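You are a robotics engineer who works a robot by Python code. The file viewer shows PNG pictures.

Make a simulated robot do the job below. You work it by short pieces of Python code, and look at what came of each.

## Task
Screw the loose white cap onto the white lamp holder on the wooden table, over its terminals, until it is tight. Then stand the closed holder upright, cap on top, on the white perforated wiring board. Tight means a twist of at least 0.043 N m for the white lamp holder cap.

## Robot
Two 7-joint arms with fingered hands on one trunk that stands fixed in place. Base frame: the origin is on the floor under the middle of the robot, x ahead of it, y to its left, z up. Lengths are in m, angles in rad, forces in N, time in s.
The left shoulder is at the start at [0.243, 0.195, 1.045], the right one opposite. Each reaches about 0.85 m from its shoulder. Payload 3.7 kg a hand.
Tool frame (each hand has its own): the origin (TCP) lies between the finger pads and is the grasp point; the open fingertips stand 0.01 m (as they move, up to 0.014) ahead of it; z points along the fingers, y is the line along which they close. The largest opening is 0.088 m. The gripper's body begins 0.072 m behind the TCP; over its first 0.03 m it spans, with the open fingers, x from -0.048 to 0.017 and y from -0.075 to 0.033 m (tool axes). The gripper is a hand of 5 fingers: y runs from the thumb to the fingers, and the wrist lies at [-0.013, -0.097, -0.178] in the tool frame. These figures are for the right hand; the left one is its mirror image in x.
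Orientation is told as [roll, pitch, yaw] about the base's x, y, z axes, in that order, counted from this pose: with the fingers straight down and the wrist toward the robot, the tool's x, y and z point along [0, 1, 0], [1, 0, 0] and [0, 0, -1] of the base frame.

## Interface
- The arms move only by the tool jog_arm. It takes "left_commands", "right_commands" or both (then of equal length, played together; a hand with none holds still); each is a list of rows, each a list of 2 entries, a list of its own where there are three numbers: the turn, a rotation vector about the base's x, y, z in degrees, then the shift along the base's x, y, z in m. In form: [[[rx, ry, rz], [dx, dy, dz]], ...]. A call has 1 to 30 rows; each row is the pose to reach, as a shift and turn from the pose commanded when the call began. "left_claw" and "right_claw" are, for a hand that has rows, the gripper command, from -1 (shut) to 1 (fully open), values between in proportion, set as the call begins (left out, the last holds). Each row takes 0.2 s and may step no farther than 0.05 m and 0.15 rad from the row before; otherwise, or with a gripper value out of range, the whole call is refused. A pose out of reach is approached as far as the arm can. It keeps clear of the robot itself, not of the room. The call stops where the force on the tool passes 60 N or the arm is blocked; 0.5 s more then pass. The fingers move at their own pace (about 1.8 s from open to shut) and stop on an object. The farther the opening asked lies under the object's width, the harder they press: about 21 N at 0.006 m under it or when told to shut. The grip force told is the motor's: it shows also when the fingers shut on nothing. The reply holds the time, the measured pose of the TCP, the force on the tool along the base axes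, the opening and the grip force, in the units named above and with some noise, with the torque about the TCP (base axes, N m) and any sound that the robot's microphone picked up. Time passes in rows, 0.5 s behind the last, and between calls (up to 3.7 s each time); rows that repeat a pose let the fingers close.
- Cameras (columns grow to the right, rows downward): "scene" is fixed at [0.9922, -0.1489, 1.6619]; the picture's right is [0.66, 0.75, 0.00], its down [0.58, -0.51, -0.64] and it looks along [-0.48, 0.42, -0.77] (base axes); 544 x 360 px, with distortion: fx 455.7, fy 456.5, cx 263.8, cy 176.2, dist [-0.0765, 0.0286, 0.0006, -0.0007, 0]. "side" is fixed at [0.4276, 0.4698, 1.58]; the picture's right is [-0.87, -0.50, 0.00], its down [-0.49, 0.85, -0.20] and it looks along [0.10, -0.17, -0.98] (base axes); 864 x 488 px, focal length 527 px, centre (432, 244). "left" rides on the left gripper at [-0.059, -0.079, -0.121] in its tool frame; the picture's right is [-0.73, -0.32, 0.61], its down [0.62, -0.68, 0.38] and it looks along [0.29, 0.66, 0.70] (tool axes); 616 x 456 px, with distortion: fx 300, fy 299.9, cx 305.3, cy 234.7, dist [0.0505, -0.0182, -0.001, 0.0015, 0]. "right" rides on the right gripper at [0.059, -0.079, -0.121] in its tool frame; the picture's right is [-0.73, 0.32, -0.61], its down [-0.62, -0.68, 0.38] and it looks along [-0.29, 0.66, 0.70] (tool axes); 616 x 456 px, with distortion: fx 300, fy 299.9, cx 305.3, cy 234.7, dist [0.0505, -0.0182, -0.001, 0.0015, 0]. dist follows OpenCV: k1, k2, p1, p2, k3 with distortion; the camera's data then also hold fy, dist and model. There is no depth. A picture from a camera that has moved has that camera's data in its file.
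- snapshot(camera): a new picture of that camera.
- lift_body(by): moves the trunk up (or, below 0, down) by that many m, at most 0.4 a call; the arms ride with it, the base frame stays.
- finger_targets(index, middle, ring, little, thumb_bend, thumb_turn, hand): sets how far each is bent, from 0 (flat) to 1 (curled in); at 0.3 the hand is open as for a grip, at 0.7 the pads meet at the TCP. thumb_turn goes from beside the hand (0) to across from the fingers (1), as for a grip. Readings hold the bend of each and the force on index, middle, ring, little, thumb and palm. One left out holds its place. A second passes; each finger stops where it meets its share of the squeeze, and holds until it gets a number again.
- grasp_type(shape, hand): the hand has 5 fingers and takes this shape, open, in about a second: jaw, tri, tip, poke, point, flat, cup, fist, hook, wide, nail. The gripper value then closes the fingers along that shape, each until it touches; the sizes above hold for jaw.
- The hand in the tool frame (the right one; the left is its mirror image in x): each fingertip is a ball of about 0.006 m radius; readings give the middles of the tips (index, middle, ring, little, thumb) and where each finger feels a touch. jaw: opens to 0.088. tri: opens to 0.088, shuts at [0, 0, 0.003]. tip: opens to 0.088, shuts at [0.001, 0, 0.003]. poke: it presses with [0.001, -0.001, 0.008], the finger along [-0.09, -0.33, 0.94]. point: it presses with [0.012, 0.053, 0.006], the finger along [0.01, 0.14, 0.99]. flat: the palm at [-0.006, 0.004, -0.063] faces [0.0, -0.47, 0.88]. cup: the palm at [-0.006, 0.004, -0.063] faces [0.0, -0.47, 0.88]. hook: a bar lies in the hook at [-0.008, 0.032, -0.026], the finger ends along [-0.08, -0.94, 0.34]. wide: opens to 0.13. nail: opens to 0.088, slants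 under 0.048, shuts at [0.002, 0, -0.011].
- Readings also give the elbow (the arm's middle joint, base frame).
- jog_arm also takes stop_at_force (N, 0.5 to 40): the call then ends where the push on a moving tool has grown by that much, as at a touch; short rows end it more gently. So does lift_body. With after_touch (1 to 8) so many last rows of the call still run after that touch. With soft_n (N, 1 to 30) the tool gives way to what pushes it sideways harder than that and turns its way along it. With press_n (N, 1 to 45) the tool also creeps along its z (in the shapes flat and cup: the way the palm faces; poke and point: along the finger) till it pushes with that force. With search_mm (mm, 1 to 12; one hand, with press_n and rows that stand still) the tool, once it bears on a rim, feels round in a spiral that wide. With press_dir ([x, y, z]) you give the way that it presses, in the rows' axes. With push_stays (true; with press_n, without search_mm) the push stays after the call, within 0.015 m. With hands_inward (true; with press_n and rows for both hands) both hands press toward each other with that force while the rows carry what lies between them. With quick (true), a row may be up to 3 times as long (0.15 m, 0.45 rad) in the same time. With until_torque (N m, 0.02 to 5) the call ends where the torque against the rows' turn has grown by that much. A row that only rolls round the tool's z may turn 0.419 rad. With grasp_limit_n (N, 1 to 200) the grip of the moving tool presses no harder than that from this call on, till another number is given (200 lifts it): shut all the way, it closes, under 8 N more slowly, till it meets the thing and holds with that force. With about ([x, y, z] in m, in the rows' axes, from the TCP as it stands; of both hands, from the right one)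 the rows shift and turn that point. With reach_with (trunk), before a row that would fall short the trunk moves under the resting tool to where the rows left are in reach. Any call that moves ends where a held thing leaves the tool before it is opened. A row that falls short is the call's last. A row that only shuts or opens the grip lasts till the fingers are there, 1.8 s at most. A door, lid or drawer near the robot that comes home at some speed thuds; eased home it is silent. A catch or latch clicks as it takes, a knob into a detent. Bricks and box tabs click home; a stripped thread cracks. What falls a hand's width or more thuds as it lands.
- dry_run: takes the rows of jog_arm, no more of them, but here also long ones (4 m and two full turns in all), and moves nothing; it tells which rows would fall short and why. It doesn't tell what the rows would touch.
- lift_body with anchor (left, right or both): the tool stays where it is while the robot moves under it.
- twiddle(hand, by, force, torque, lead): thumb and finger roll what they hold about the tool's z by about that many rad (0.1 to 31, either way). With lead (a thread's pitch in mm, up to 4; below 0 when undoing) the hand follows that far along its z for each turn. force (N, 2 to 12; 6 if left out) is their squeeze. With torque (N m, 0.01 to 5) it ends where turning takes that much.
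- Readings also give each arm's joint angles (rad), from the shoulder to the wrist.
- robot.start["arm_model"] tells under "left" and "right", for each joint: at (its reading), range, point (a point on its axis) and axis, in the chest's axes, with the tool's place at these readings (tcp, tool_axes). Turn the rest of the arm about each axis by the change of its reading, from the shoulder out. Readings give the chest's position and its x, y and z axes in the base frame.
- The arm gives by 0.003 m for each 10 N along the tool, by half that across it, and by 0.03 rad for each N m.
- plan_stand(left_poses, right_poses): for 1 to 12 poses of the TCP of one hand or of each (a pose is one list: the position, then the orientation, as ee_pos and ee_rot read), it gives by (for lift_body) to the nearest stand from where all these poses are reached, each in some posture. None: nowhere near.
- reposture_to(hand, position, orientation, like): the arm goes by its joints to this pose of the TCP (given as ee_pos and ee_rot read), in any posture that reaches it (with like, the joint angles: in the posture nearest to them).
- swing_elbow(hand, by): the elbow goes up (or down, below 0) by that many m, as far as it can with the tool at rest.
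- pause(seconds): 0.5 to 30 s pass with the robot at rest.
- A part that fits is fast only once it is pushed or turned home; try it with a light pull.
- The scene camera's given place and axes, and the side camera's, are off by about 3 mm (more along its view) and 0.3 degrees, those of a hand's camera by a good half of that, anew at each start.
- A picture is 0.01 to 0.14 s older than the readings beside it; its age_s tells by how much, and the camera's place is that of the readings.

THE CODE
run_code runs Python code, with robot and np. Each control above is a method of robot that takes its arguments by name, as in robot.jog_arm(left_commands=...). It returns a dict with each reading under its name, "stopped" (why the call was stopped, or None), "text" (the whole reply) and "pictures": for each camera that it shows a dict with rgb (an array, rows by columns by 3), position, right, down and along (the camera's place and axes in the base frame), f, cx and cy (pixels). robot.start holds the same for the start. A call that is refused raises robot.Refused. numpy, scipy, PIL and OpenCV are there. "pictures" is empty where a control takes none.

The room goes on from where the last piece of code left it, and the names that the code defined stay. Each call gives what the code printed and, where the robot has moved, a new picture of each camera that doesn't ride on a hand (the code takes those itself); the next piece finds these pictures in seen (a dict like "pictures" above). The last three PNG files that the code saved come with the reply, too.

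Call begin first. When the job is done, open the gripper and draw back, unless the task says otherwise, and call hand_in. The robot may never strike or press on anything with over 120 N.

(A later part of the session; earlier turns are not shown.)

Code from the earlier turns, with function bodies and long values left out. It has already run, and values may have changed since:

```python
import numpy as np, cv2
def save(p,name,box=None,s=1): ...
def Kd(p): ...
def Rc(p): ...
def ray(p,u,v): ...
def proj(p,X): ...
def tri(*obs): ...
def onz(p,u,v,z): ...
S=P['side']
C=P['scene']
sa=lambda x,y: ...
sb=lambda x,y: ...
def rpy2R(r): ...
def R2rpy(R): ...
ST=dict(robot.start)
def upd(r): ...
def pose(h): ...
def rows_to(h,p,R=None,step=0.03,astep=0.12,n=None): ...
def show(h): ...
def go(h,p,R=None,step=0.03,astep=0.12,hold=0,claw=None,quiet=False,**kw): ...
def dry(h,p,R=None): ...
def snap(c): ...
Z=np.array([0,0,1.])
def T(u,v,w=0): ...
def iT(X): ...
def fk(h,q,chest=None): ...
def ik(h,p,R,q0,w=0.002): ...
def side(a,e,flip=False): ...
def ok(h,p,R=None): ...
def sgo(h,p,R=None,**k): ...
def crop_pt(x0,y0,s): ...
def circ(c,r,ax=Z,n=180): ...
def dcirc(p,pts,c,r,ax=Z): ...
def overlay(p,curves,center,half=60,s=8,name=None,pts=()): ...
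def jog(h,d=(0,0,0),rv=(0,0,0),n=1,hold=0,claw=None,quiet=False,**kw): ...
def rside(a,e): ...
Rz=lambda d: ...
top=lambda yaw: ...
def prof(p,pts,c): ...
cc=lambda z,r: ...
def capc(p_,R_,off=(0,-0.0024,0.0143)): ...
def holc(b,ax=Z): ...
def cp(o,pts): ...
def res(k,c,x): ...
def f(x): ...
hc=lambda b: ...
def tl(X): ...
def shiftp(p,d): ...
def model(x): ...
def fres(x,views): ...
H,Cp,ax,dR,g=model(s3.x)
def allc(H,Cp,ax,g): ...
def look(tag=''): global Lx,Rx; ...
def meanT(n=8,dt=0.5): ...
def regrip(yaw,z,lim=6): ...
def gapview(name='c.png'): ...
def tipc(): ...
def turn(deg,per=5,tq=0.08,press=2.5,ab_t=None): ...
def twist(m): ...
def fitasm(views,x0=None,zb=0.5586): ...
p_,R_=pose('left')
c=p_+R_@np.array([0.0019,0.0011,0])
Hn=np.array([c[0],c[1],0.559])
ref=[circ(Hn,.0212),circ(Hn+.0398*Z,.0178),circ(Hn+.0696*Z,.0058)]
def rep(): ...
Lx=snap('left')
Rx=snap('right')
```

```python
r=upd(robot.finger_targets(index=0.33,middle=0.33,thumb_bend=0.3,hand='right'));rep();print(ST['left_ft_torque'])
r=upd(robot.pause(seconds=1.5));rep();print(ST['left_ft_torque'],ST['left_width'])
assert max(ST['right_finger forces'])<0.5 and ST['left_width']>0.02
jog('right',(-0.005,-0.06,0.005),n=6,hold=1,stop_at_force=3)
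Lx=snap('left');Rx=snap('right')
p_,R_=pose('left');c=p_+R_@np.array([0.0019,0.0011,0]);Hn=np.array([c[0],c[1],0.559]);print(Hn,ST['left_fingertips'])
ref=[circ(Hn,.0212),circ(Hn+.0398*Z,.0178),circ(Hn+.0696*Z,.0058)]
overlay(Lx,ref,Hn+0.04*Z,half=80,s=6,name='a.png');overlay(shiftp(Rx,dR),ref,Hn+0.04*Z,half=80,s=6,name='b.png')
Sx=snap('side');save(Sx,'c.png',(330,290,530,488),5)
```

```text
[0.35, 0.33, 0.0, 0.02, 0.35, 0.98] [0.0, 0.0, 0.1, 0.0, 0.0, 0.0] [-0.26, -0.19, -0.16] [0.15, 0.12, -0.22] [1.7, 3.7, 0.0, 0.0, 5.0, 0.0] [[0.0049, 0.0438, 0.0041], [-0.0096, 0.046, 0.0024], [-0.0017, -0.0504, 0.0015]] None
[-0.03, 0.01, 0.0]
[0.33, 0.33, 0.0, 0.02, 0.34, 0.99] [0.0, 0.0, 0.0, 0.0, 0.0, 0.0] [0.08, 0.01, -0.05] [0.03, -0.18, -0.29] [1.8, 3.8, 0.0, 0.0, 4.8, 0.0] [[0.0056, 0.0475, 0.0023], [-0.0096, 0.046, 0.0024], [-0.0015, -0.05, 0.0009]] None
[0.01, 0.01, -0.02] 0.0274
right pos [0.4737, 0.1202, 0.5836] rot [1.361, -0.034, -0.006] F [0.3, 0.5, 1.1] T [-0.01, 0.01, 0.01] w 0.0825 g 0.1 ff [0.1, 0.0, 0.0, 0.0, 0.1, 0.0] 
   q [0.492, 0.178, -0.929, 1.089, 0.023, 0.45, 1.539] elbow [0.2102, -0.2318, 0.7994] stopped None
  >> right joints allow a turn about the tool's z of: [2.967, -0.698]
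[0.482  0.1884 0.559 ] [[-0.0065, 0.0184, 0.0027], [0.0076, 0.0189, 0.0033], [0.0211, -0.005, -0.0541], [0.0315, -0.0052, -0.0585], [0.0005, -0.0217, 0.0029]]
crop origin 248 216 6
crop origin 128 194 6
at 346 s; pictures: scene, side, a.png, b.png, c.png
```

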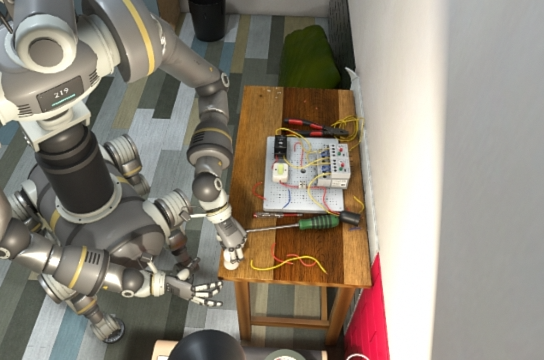

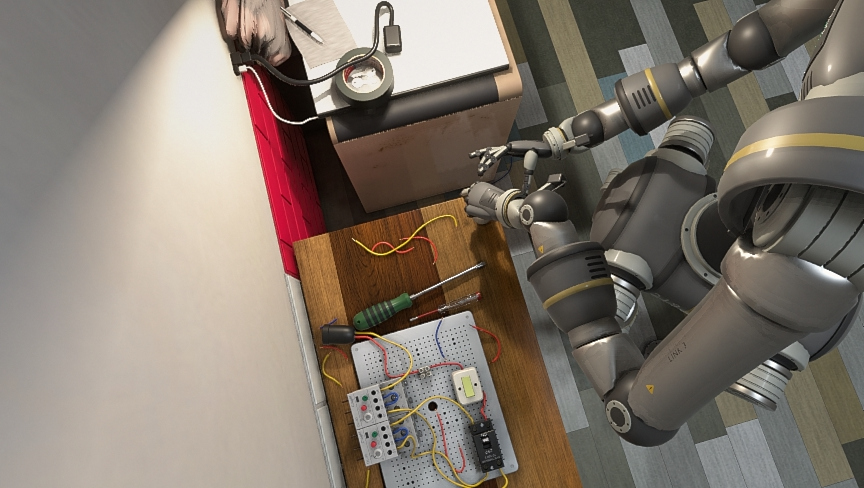

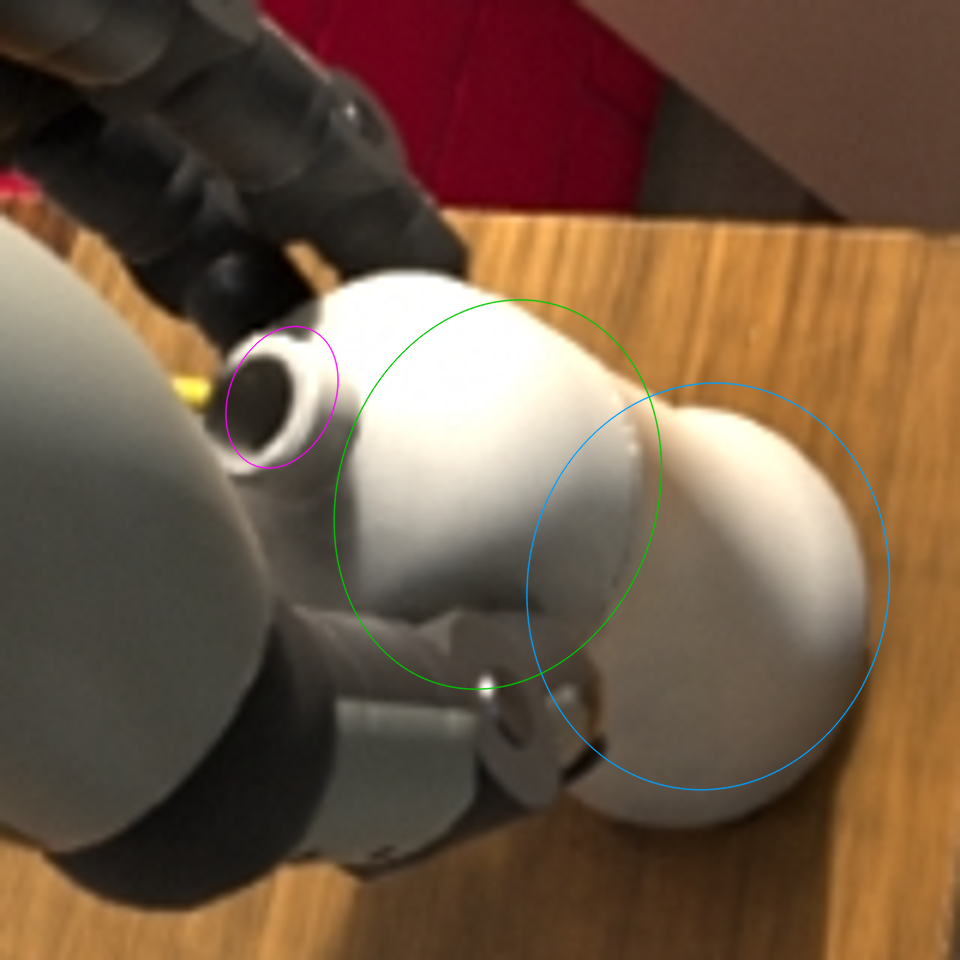

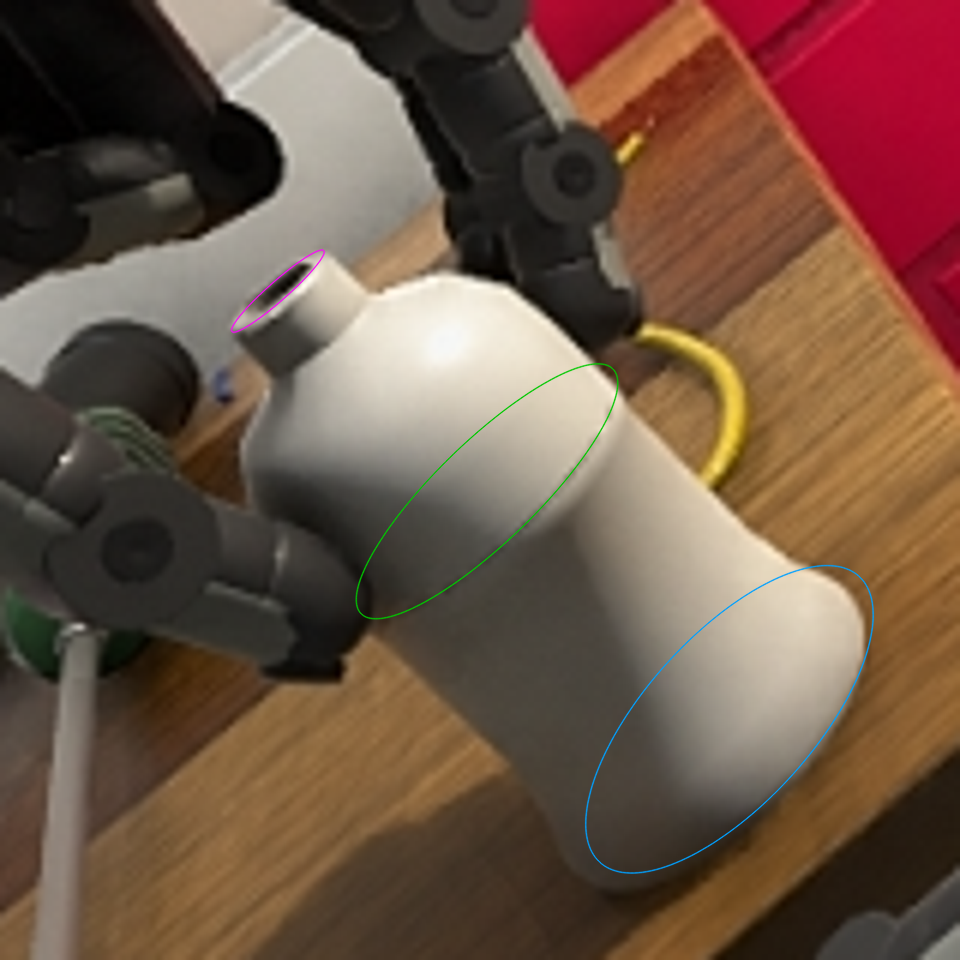

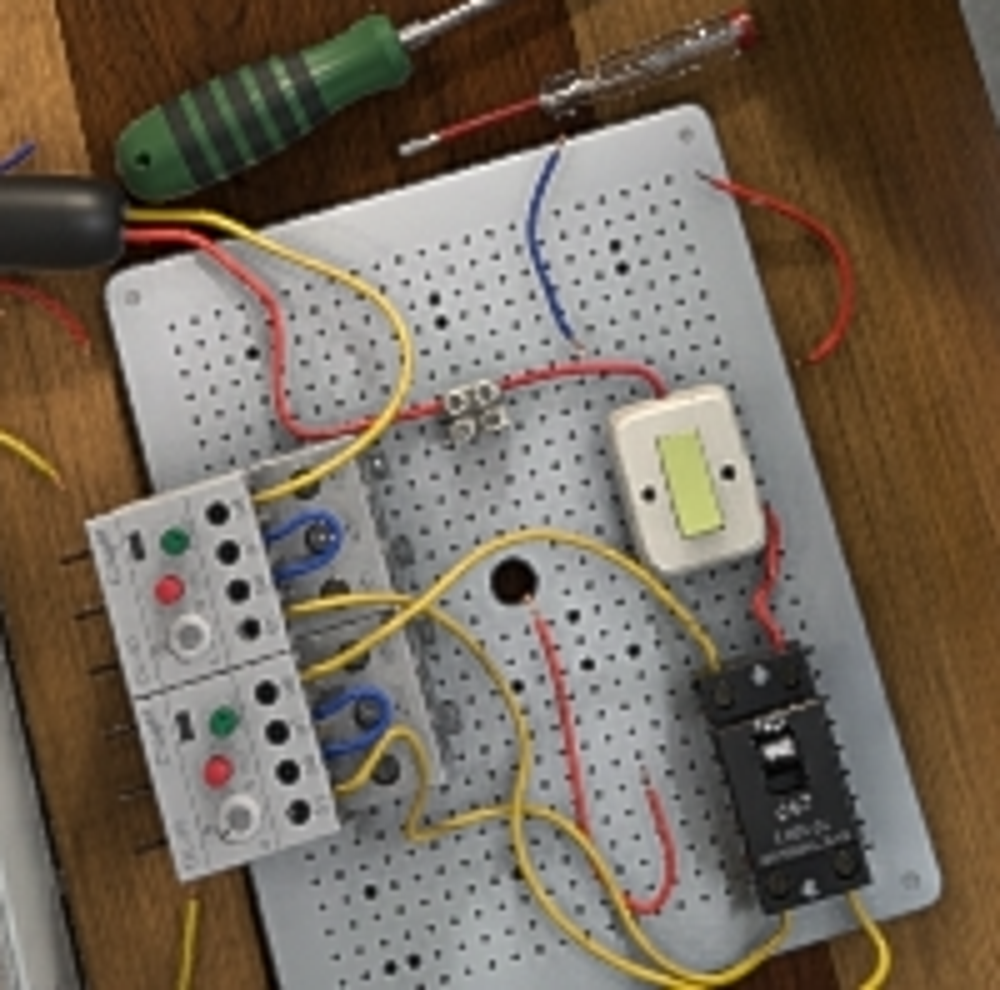

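```python
PB=onz(Sx,458,343,0.572);print(PB,iT(PB))
jog('left',hold=3,claw=0.1)
jog('left',(0,0,-0.005),n=5,hold=1,stop_at_force=2)
jog('left',hold=8,claw=-1,grasp_limit_n=8)
print(ST['left_fingertips'],ST['left_mean force'])
assert 0.022<ST['left_width']<0.034
pPick,_=pose('left')
jog('left',(0,0,0.015),n=4,hold=2);print(ST['left_mean force'])
Lx=snap('left');Rx=snap('right')
p_,R_=pose('left');c=p_+R_@np.array([0.0019,0.0011,0]);Hn=np.array([c[0],c[1],0.559+p_[2]-pPick[2]])
ref=[circ(Hn,.0212),circ(Hn+.0398*Z,.0178),circ(Hn+.0696*Z,.0058)]
overlay(Lx,ref,Hn+0.04*Z,half=80,s=6,name='a.png');overlay(shiftp(Rx,dR),ref,Hn+0.04*Z,half=80,s=6,name='b.png')
print(ok('left',[PB[0],PB[1],0.69],top(0)))
```

```text
[0.3918 0.434  0.572 ] [0.1494 0.2773 0.019 ]
left pos [0.4808, 0.1866, 0.6124] rot [0.003, -0.002, -0.047] F [0.6, -0.1, 0.3] T [0.01, -0.03, -0.01] w 0.0485 g 0.1 ff [0.0, 0.0, 0.0, 0.0, 0.1, 0.0] 
   q [0.278, 0.705, -0.628, 1.99, -0.066, -0.948, 0.904] elbow [0.1561, 0.3967, 0.865] stopped None
  >> left joints allow a turn about the tool's z of: [1.047, -2.618]
left pos [0.48, 0.1863, 0.6077] rot [0.003, -0.002, -0.049] F [-0.5, 1.0, -0.4] T [0.02, 0.01, 0.02] w 0.0485 g 0.1 ff [0.0, 0.1, 0.1, 0.1, 0.0, 0.0] 
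   q [0.278, 0.698, -0.63, 1.972, -0.073, -0.934, 0.904] elbow [0.1567, 0.3976, 0.8662] stopped None
  >> left joints allow a turn about the tool's z of: [1.047, -2.618]
left pos [0.4801, 0.1864, 0.6078] rot [0.003, -0.002, -0.047] F [-0.3, 0.5, -0.4] T [-0.06, -0.01, 0.02] w 0.0268 g 7.8 ff [3.5, 4.1, 0.0, 0.1, 7.2, 0.0] 
   q [0.278, 0.698, -0.63, 1.972, -0.073, -0.934, 0.904] elbow [0.1567, 0.3976, 0.8662] stopped None
  >> left joints allow a turn about the tool's z of: [1.047, -2.618]
[[-0.007, 0.0171, 0.0042], [0.0072, 0.0192, 0.003], [0.0207, -0.0034, -0.0531], [0.0304, -0.0069, -0.06], [0.0004, -0.0213, 0.0021]] [-0.06, -0.09, 0.09]
left pos [0.4809, 0.1859, 0.623] rot [0.003, -0.002, -0.047] F [0.6, 0.2, -0.1] T [-0.01, -0.02, 0.0] w 0.0268 g 8.3 ff [3.5, 4.0, 0.0, 0.1, 7.3, 0.0] 
   q [0.276, 0.716, -0.62, 2.021, -0.052, -0.972, 0.897] elbow [0.1609, 0.4, 0.8692] stopped None
  >> left joints allow a turn about the tool's z of: [4.712, -2.618]
[0.26, 0.23, -0.43]
crop origin 239 215 6
crop origin 112 177 6
True
at 354 s; pictures: scene, side, a.png, b.png
```

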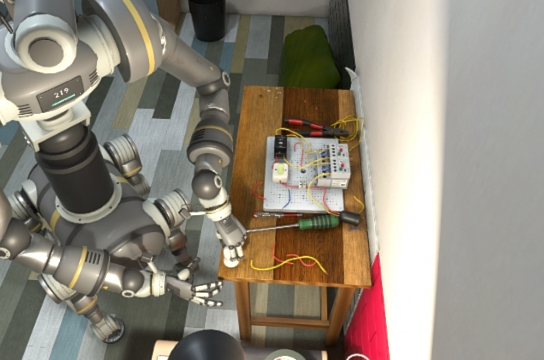

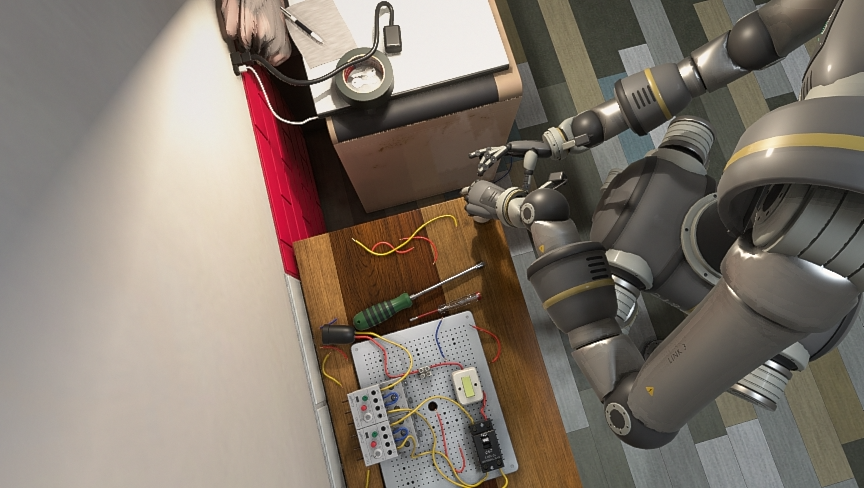

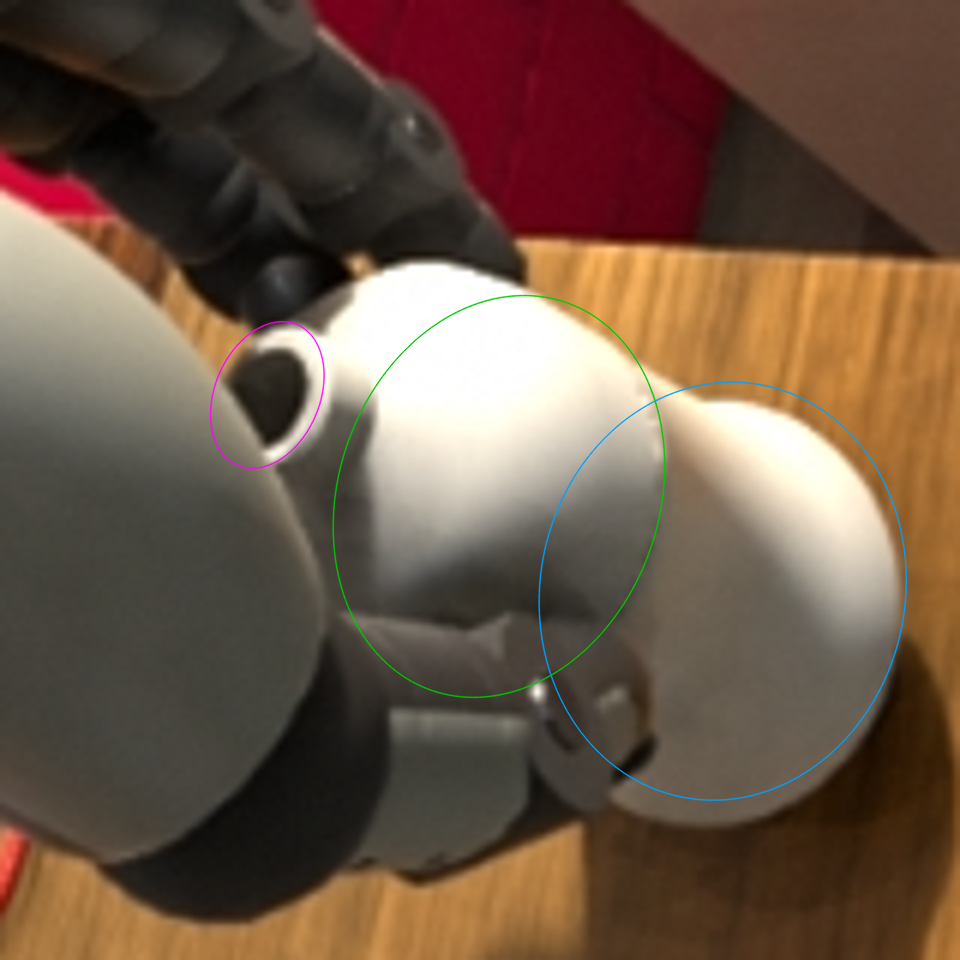

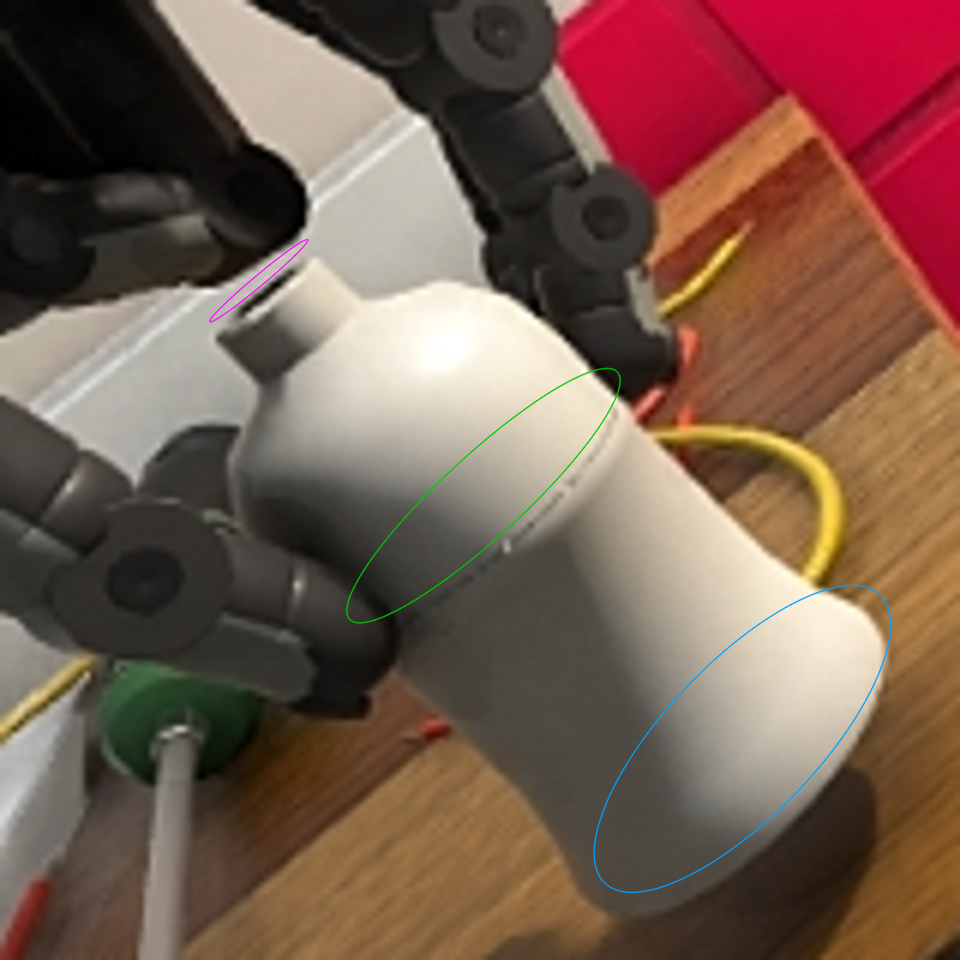

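```python
jog('left',(0,0,0.04),n=4)
sgo('left',[PB[0]+0.001,PB[1],0.662],None,step=0.015,hold=2)
assert ST['left_width']>0.02
Lx=snap('left')
p_,R_=pose('left');c=p_+R_@np.array([0.0019,0.0005,0])
foot=[circ([c[0],c[1],0.572],.0215),circ([c[0],c[1],p_[2]-0.0488],.0212)]
overlay(Lx,foot,[c[0],c[1],0.585],half=120,s=4,name='a.png')
Sc=snap('scene');overlay(Sc,foot,[c[0],c[1],0.6],half=45,s=10,name='b.png');overlay(Sx,foot[:1],[c[0],c[1],0.572],half=50,s=8,name='c.png');
```

```text
left pos [0.4799, 0.188, 0.663] rot [0.003, -0.002, -0.047] F [-0.2, -0.1, -0.1] T [0.0, -0.01, 0.01] w 0.0268 g 8.1 ff [3.4, 4.0, 0.0, 0.0, 7.1, 0.0] 
   q [0.288, 0.771, -0.606, 2.152, 0.002, -1.077, 0.901] elbow [0.1619, 0.4149, 0.8804] stopped None
  >> left joints allow a turn about the tool's z of: [4.887, -2.269]
left pos [0.3929, 0.4315, 0.6623] rot [0.003, -0.002, -0.047] F [-1.0, -0.1, -0.6] T [-0.03, -0.02, 0.01] w 0.0275 g 8.3 ff [3.7, 3.6, 0.0, 0.1, 6.8, 0.0] 
   q [-0.744, 1.274, 0.237, 1.963, -0.04, -0.29, 1.281] elbow [0.1042, 0.5161, 1.0717] stopped None
crop origin 262 199 4
crop origin 231 142 10
crop origin 407 292 8
at 360 s; pictures: scene, side, a.png, b.png, c.png
```

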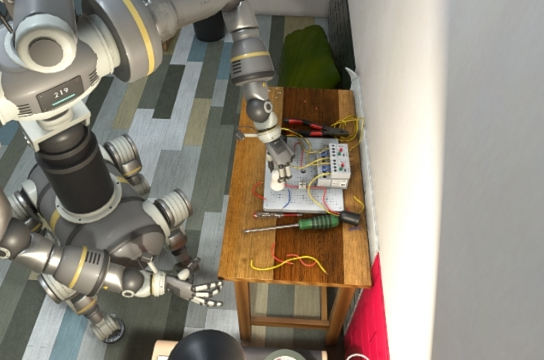

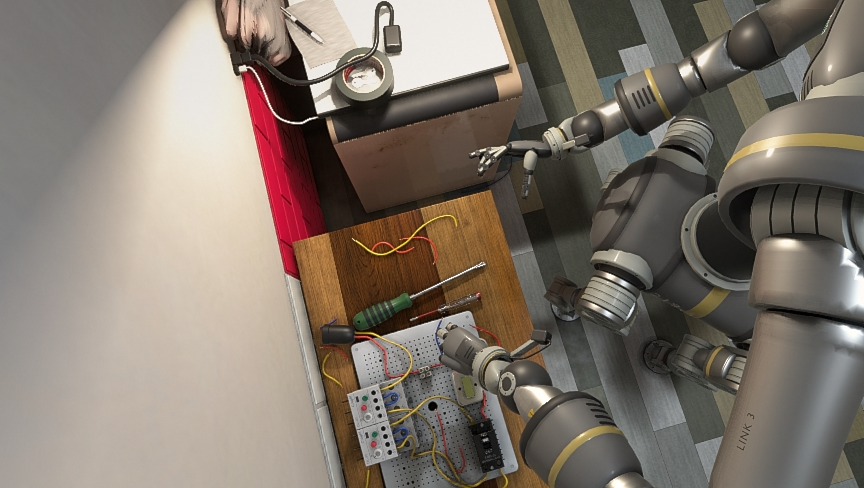

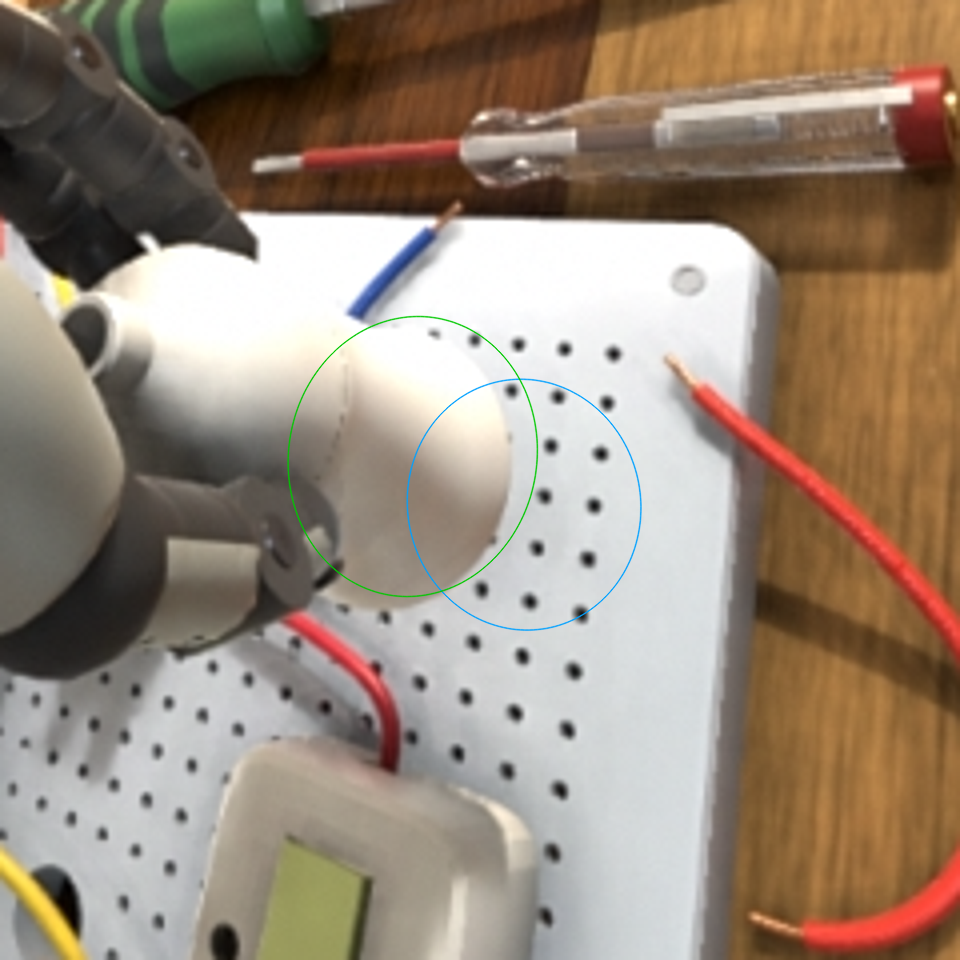

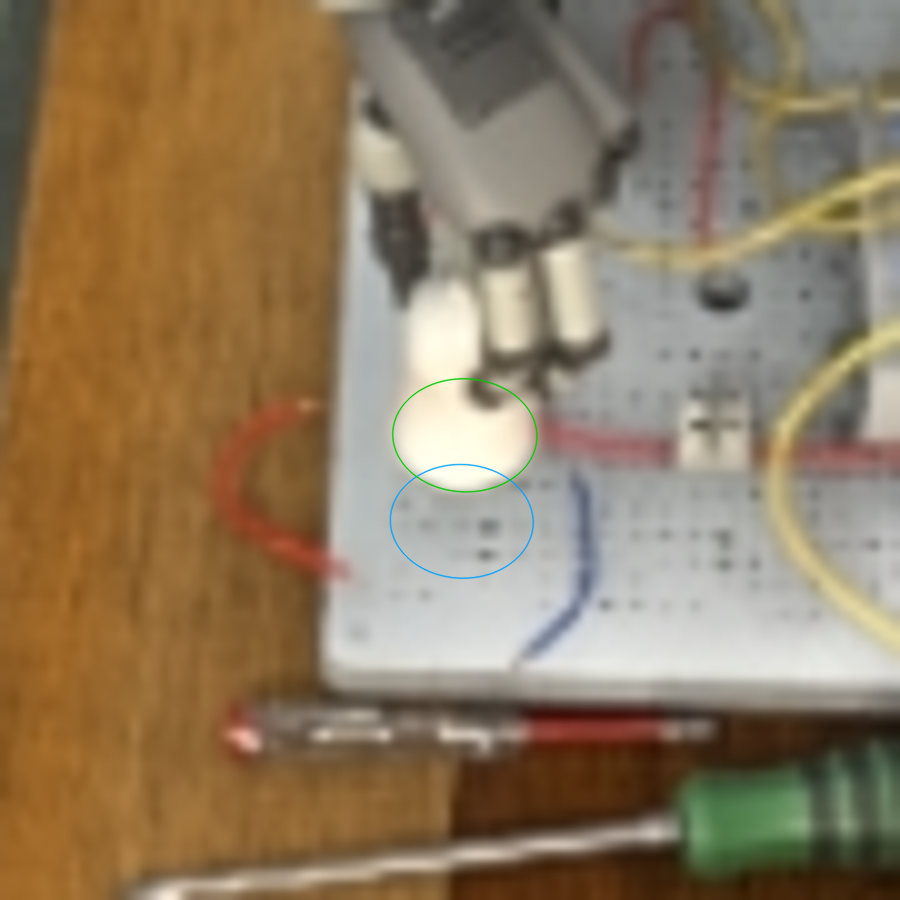

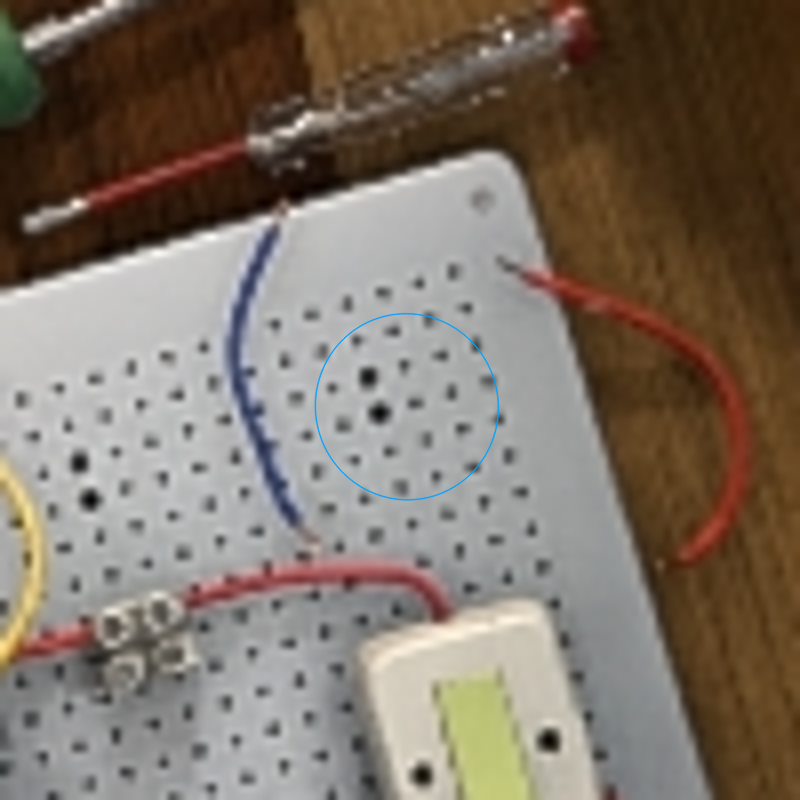

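```python
jog('left',(0.001,-0.001,-0.028),n=7,hold=1,stop_at_force=2)
jog('left',(0,0,-0.02),n=25,stop_at_force=2)
r=upd(robot.pause(seconds=1));print(ST['left_mean force'],ST['left_fingertips'])
Lx=snap('left')
p_,R_=pose('left');c=p_+R_@np.array([0.0019,0.0005,0]);Hn=np.array([c[0],c[1],p_[2]-0.0488])
ref=[circ(Hn,.0212),circ(Hn+.0398*Z,.0178),circ(Hn+.0696*Z,.0058)]
overlay(Lx,ref,Hn+0.03*Z,half=100,s=4.8,name='a.png');
```

```text
left pos [0.3955, 0.4316, 0.6334] rot [0.003, -0.002, -0.049] F [0.5, 1.0, -0.1] T [-0.02, 0.05, -0.04] w 0.0275 g 7.9 ff [3.5, 3.7, 0.0, 0.0, 7.0, 0.0] 
   q [-0.503, 1.234, -0.002, 1.878, -0.068, -0.272, 1.26] elbow [0.1042, 0.5086, 1.0456] stopped None
  >> left joints allow a turn about the tool's z of: [4.887, -5.236]
left pos [0.3945, 0.432, 0.6224] rot [0.003, -0.002, -0.047] F [-0.4, -0.9, 0.5] T [-0.02, 0.03, -0.05] w 0.0269 g 8.0 ff [3.6, 3.8, 0.0, 0.0, 7.1, 0.1] 
   q [-0.429, 1.211, -0.072, 1.84, -0.07, -0.262, 1.239] elbow [0.1045, 0.5065, 1.0323] stopped stopped in row 17 (left hand): the force on the tool changed by as much as was asked; the commanded pose now lies on the row's line, as far along as the tool got
  >> left joints allow a turn about the tool's z of: [4.887, -5.061]
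  >> stopped in row 17 (left hand): the force on the tool changed by as much as was asked; the commanded pose now lies on the row's line, as far along as the tool got
[0.06, 0.14, 0.47] [[-0.0069, 0.0171, 0.0028], [0.0072, 0.0192, 0.003], [0.0206, -0.0041, -0.0553], [0.0307, -0.0049, -0.0587], [-0.0005, -0.022, 0.0029]]
crop origin 230 202 4.8
at 366 s; pictures: scene, side, a.png
```

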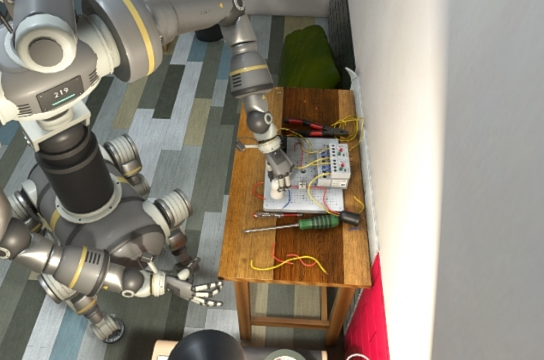

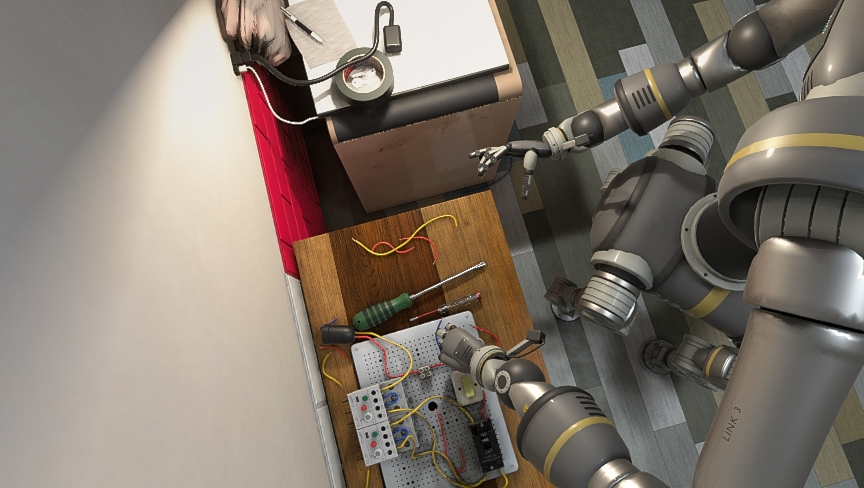

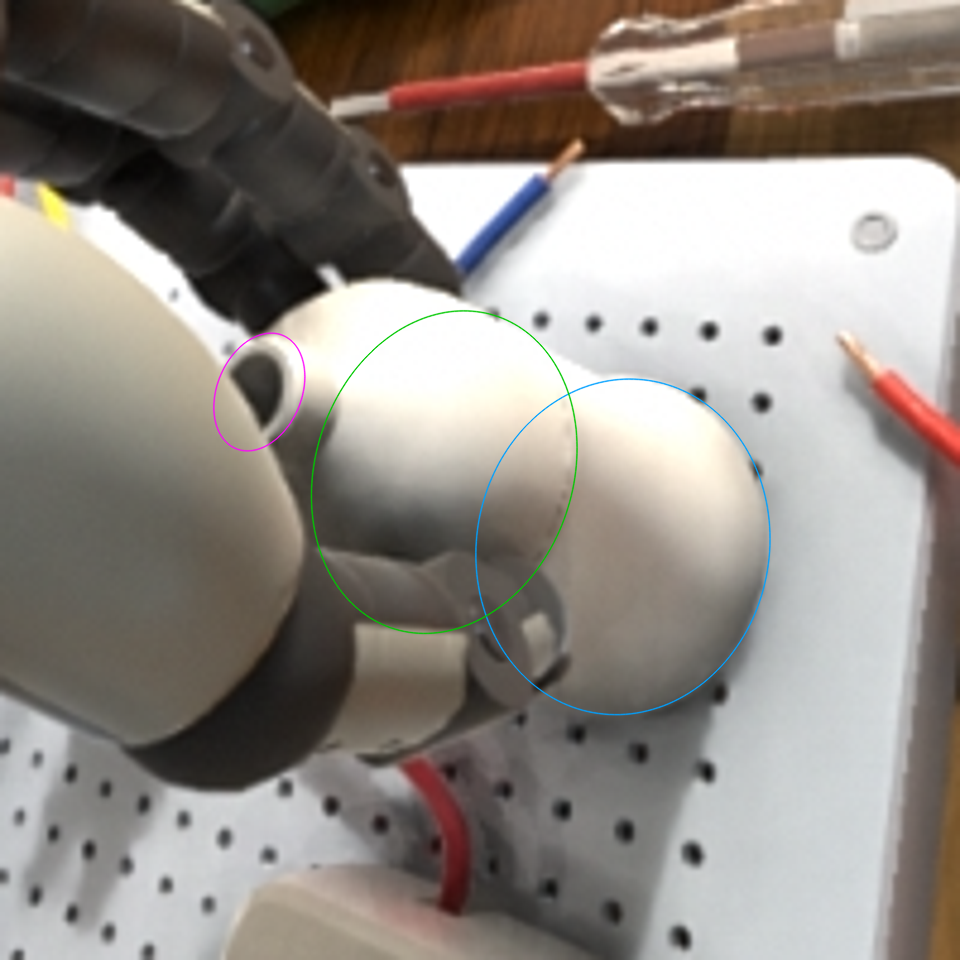

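```python
jog('left',hold=5,claw=0.35)
assert max(ST['left_finger forces'])<0.5
jog('left',(0,0,0.04),n=8,stop_at_force=2)
jog('left',(0,0,0.04),n=3,hold=1)
Lx=snap('left')
overlay(Lx,ref,Hn+0.03*Z,half=70,s=7,name='a.png');
print(ok('left',[0.33,0.53,0.80]),ok('right',[0.45,0.04,0.70],rside(90,20)))
```

```text
left pos [0.3946, 0.432, 0.6223] rot [0.003, -0.002, -0.047] F [-0.5, 0.0, -0.5] T [0.02, -0.02, 0.02] w 0.0603 g 0.1 ff [0.0, 0.1, 0.0, 0.0, 0.1, 0.0] 
   q [-0.429, 1.211, -0.072, 1.84, -0.07, -0.26, 1.239] elbow [0.1045, 0.5065, 1.0323] stopped None
  >> left joints allow a turn about the tool's z of: [4.887, -5.061]
left pos [0.3964, 0.4323, 0.662] rot [0.003, -0.002, -0.047] F [1.0, -0.7, -0.6] T [0.01, -0.01, 0.0] w 0.0603 g 0.0 ff [0.1, 0.1, 0.1, 0.0, 0.0, 0.0] 
   q [-0.726, 1.274, 0.223, 1.963, -0.024, -0.293, 1.265] elbow [0.1071, 0.5139, 1.0714] stopped None
  >> left joints allow a turn about the tool's z of: [5.061, -5.236]
left pos [0.3946, 0.4311, 0.7013] rot [0.003, -0.002, -0.047] F [0.4, -0.7, -0.1] T [0.02, 0.0, -0.01] w 0.0603 g 0.1 ff [0.0, 0.0, 0.0, 0.0, 0.1, 0.0] 
   q [-1.054, 1.271, 0.583, 2.072, 0.106, -0.312, 1.18] elbow [0.0982, 0.5154, 1.1018] stopped None
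  >> left joints allow a turn about the tool's z of: [0.175, -1.92]
crop origin 322 256 7
True True
at 372 s; pictures: scene, side, a.png
```

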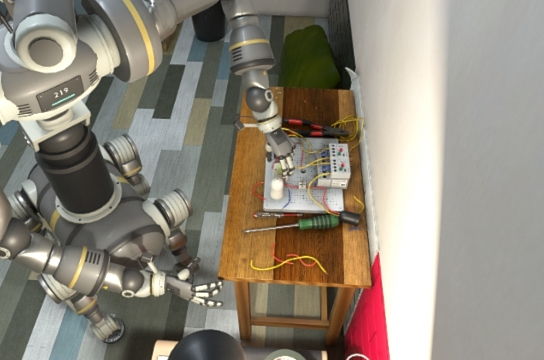

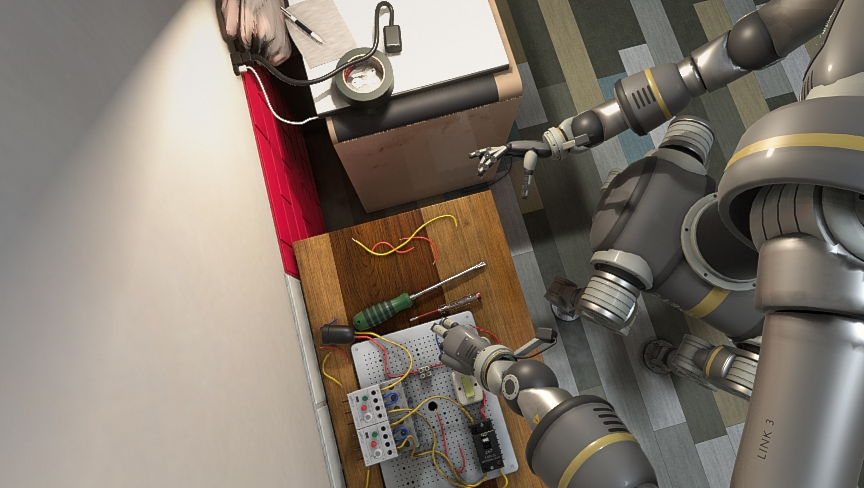

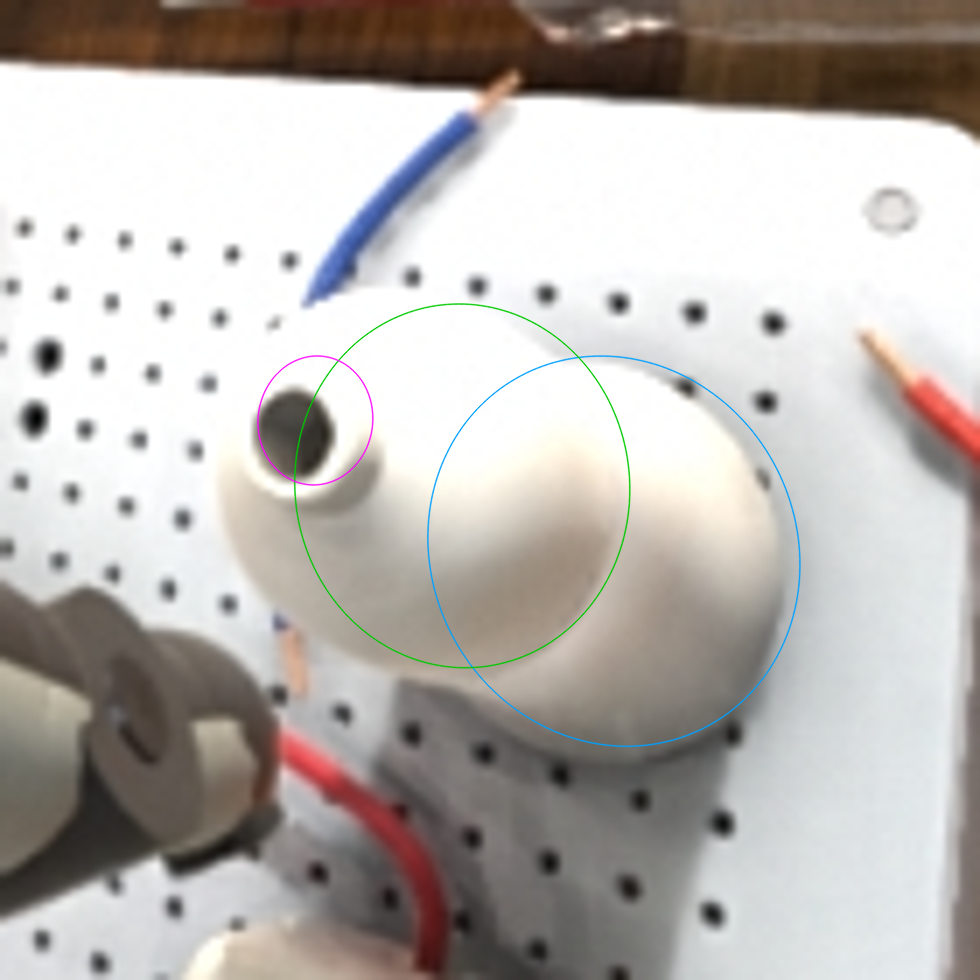

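```python
sgo('left',[0.33,0.53,0.80],None,claw=1,hold=1)
sgo('right',[0.45,0.04,0.70],rside(90,20),hold=1)
r=upd(robot.pause(seconds=3))
Sx=snap('side');Sc=snap('scene');Lx=snap('left')
save(np.hstack([S['rgb'][170:488,280:570],Sx['rgb'][170:488,280:570]]),'a.png',s=2.6)
save(np.hstack([C['rgb'][80:300,210:390],Sc['rgb'][80:300,210:390]]),'b.png',s=4)
overlay(Lx,[],Hn+0.03*Z,half=70,s=6,name='c.png');
```

```text
left pos [0.3316, 0.5301, 0.8014] rot [0.003, -0.002, -0.049] F [1.2, 0.4, 0.2] T [-0.05, 0.04, -0.01] w 0.085 g 0.0 ff [0.0, 0.0, 0.0, 0.0, 0.0, 0.0] 
   q [-1.021, 0.791, 1.056, 2.035, 1.607, -0.606, -0.497] elbow [-0.0355, 0.4497, 1.0931] stopped None
right pos [0.4497, 0.0398, 0.7008] rot [1.225, 0.002, -0.001] F [0.8, 0.1, -0.1] T [0.01, -0.01, 0.01] w 0.0825 g 0.1 ff [0.1, 0.1, 0.0, 0.0, 0.1, 0.0] 
   q [0.335, 0.585, -0.859, 1.89, 0.082, -0.07, 1.56] elbow [0.1632, -0.3606, 0.8409] stopped None
crop origin 405 165 6
at 378 s; pictures: scene, side, a.png, b.png, c.png
```

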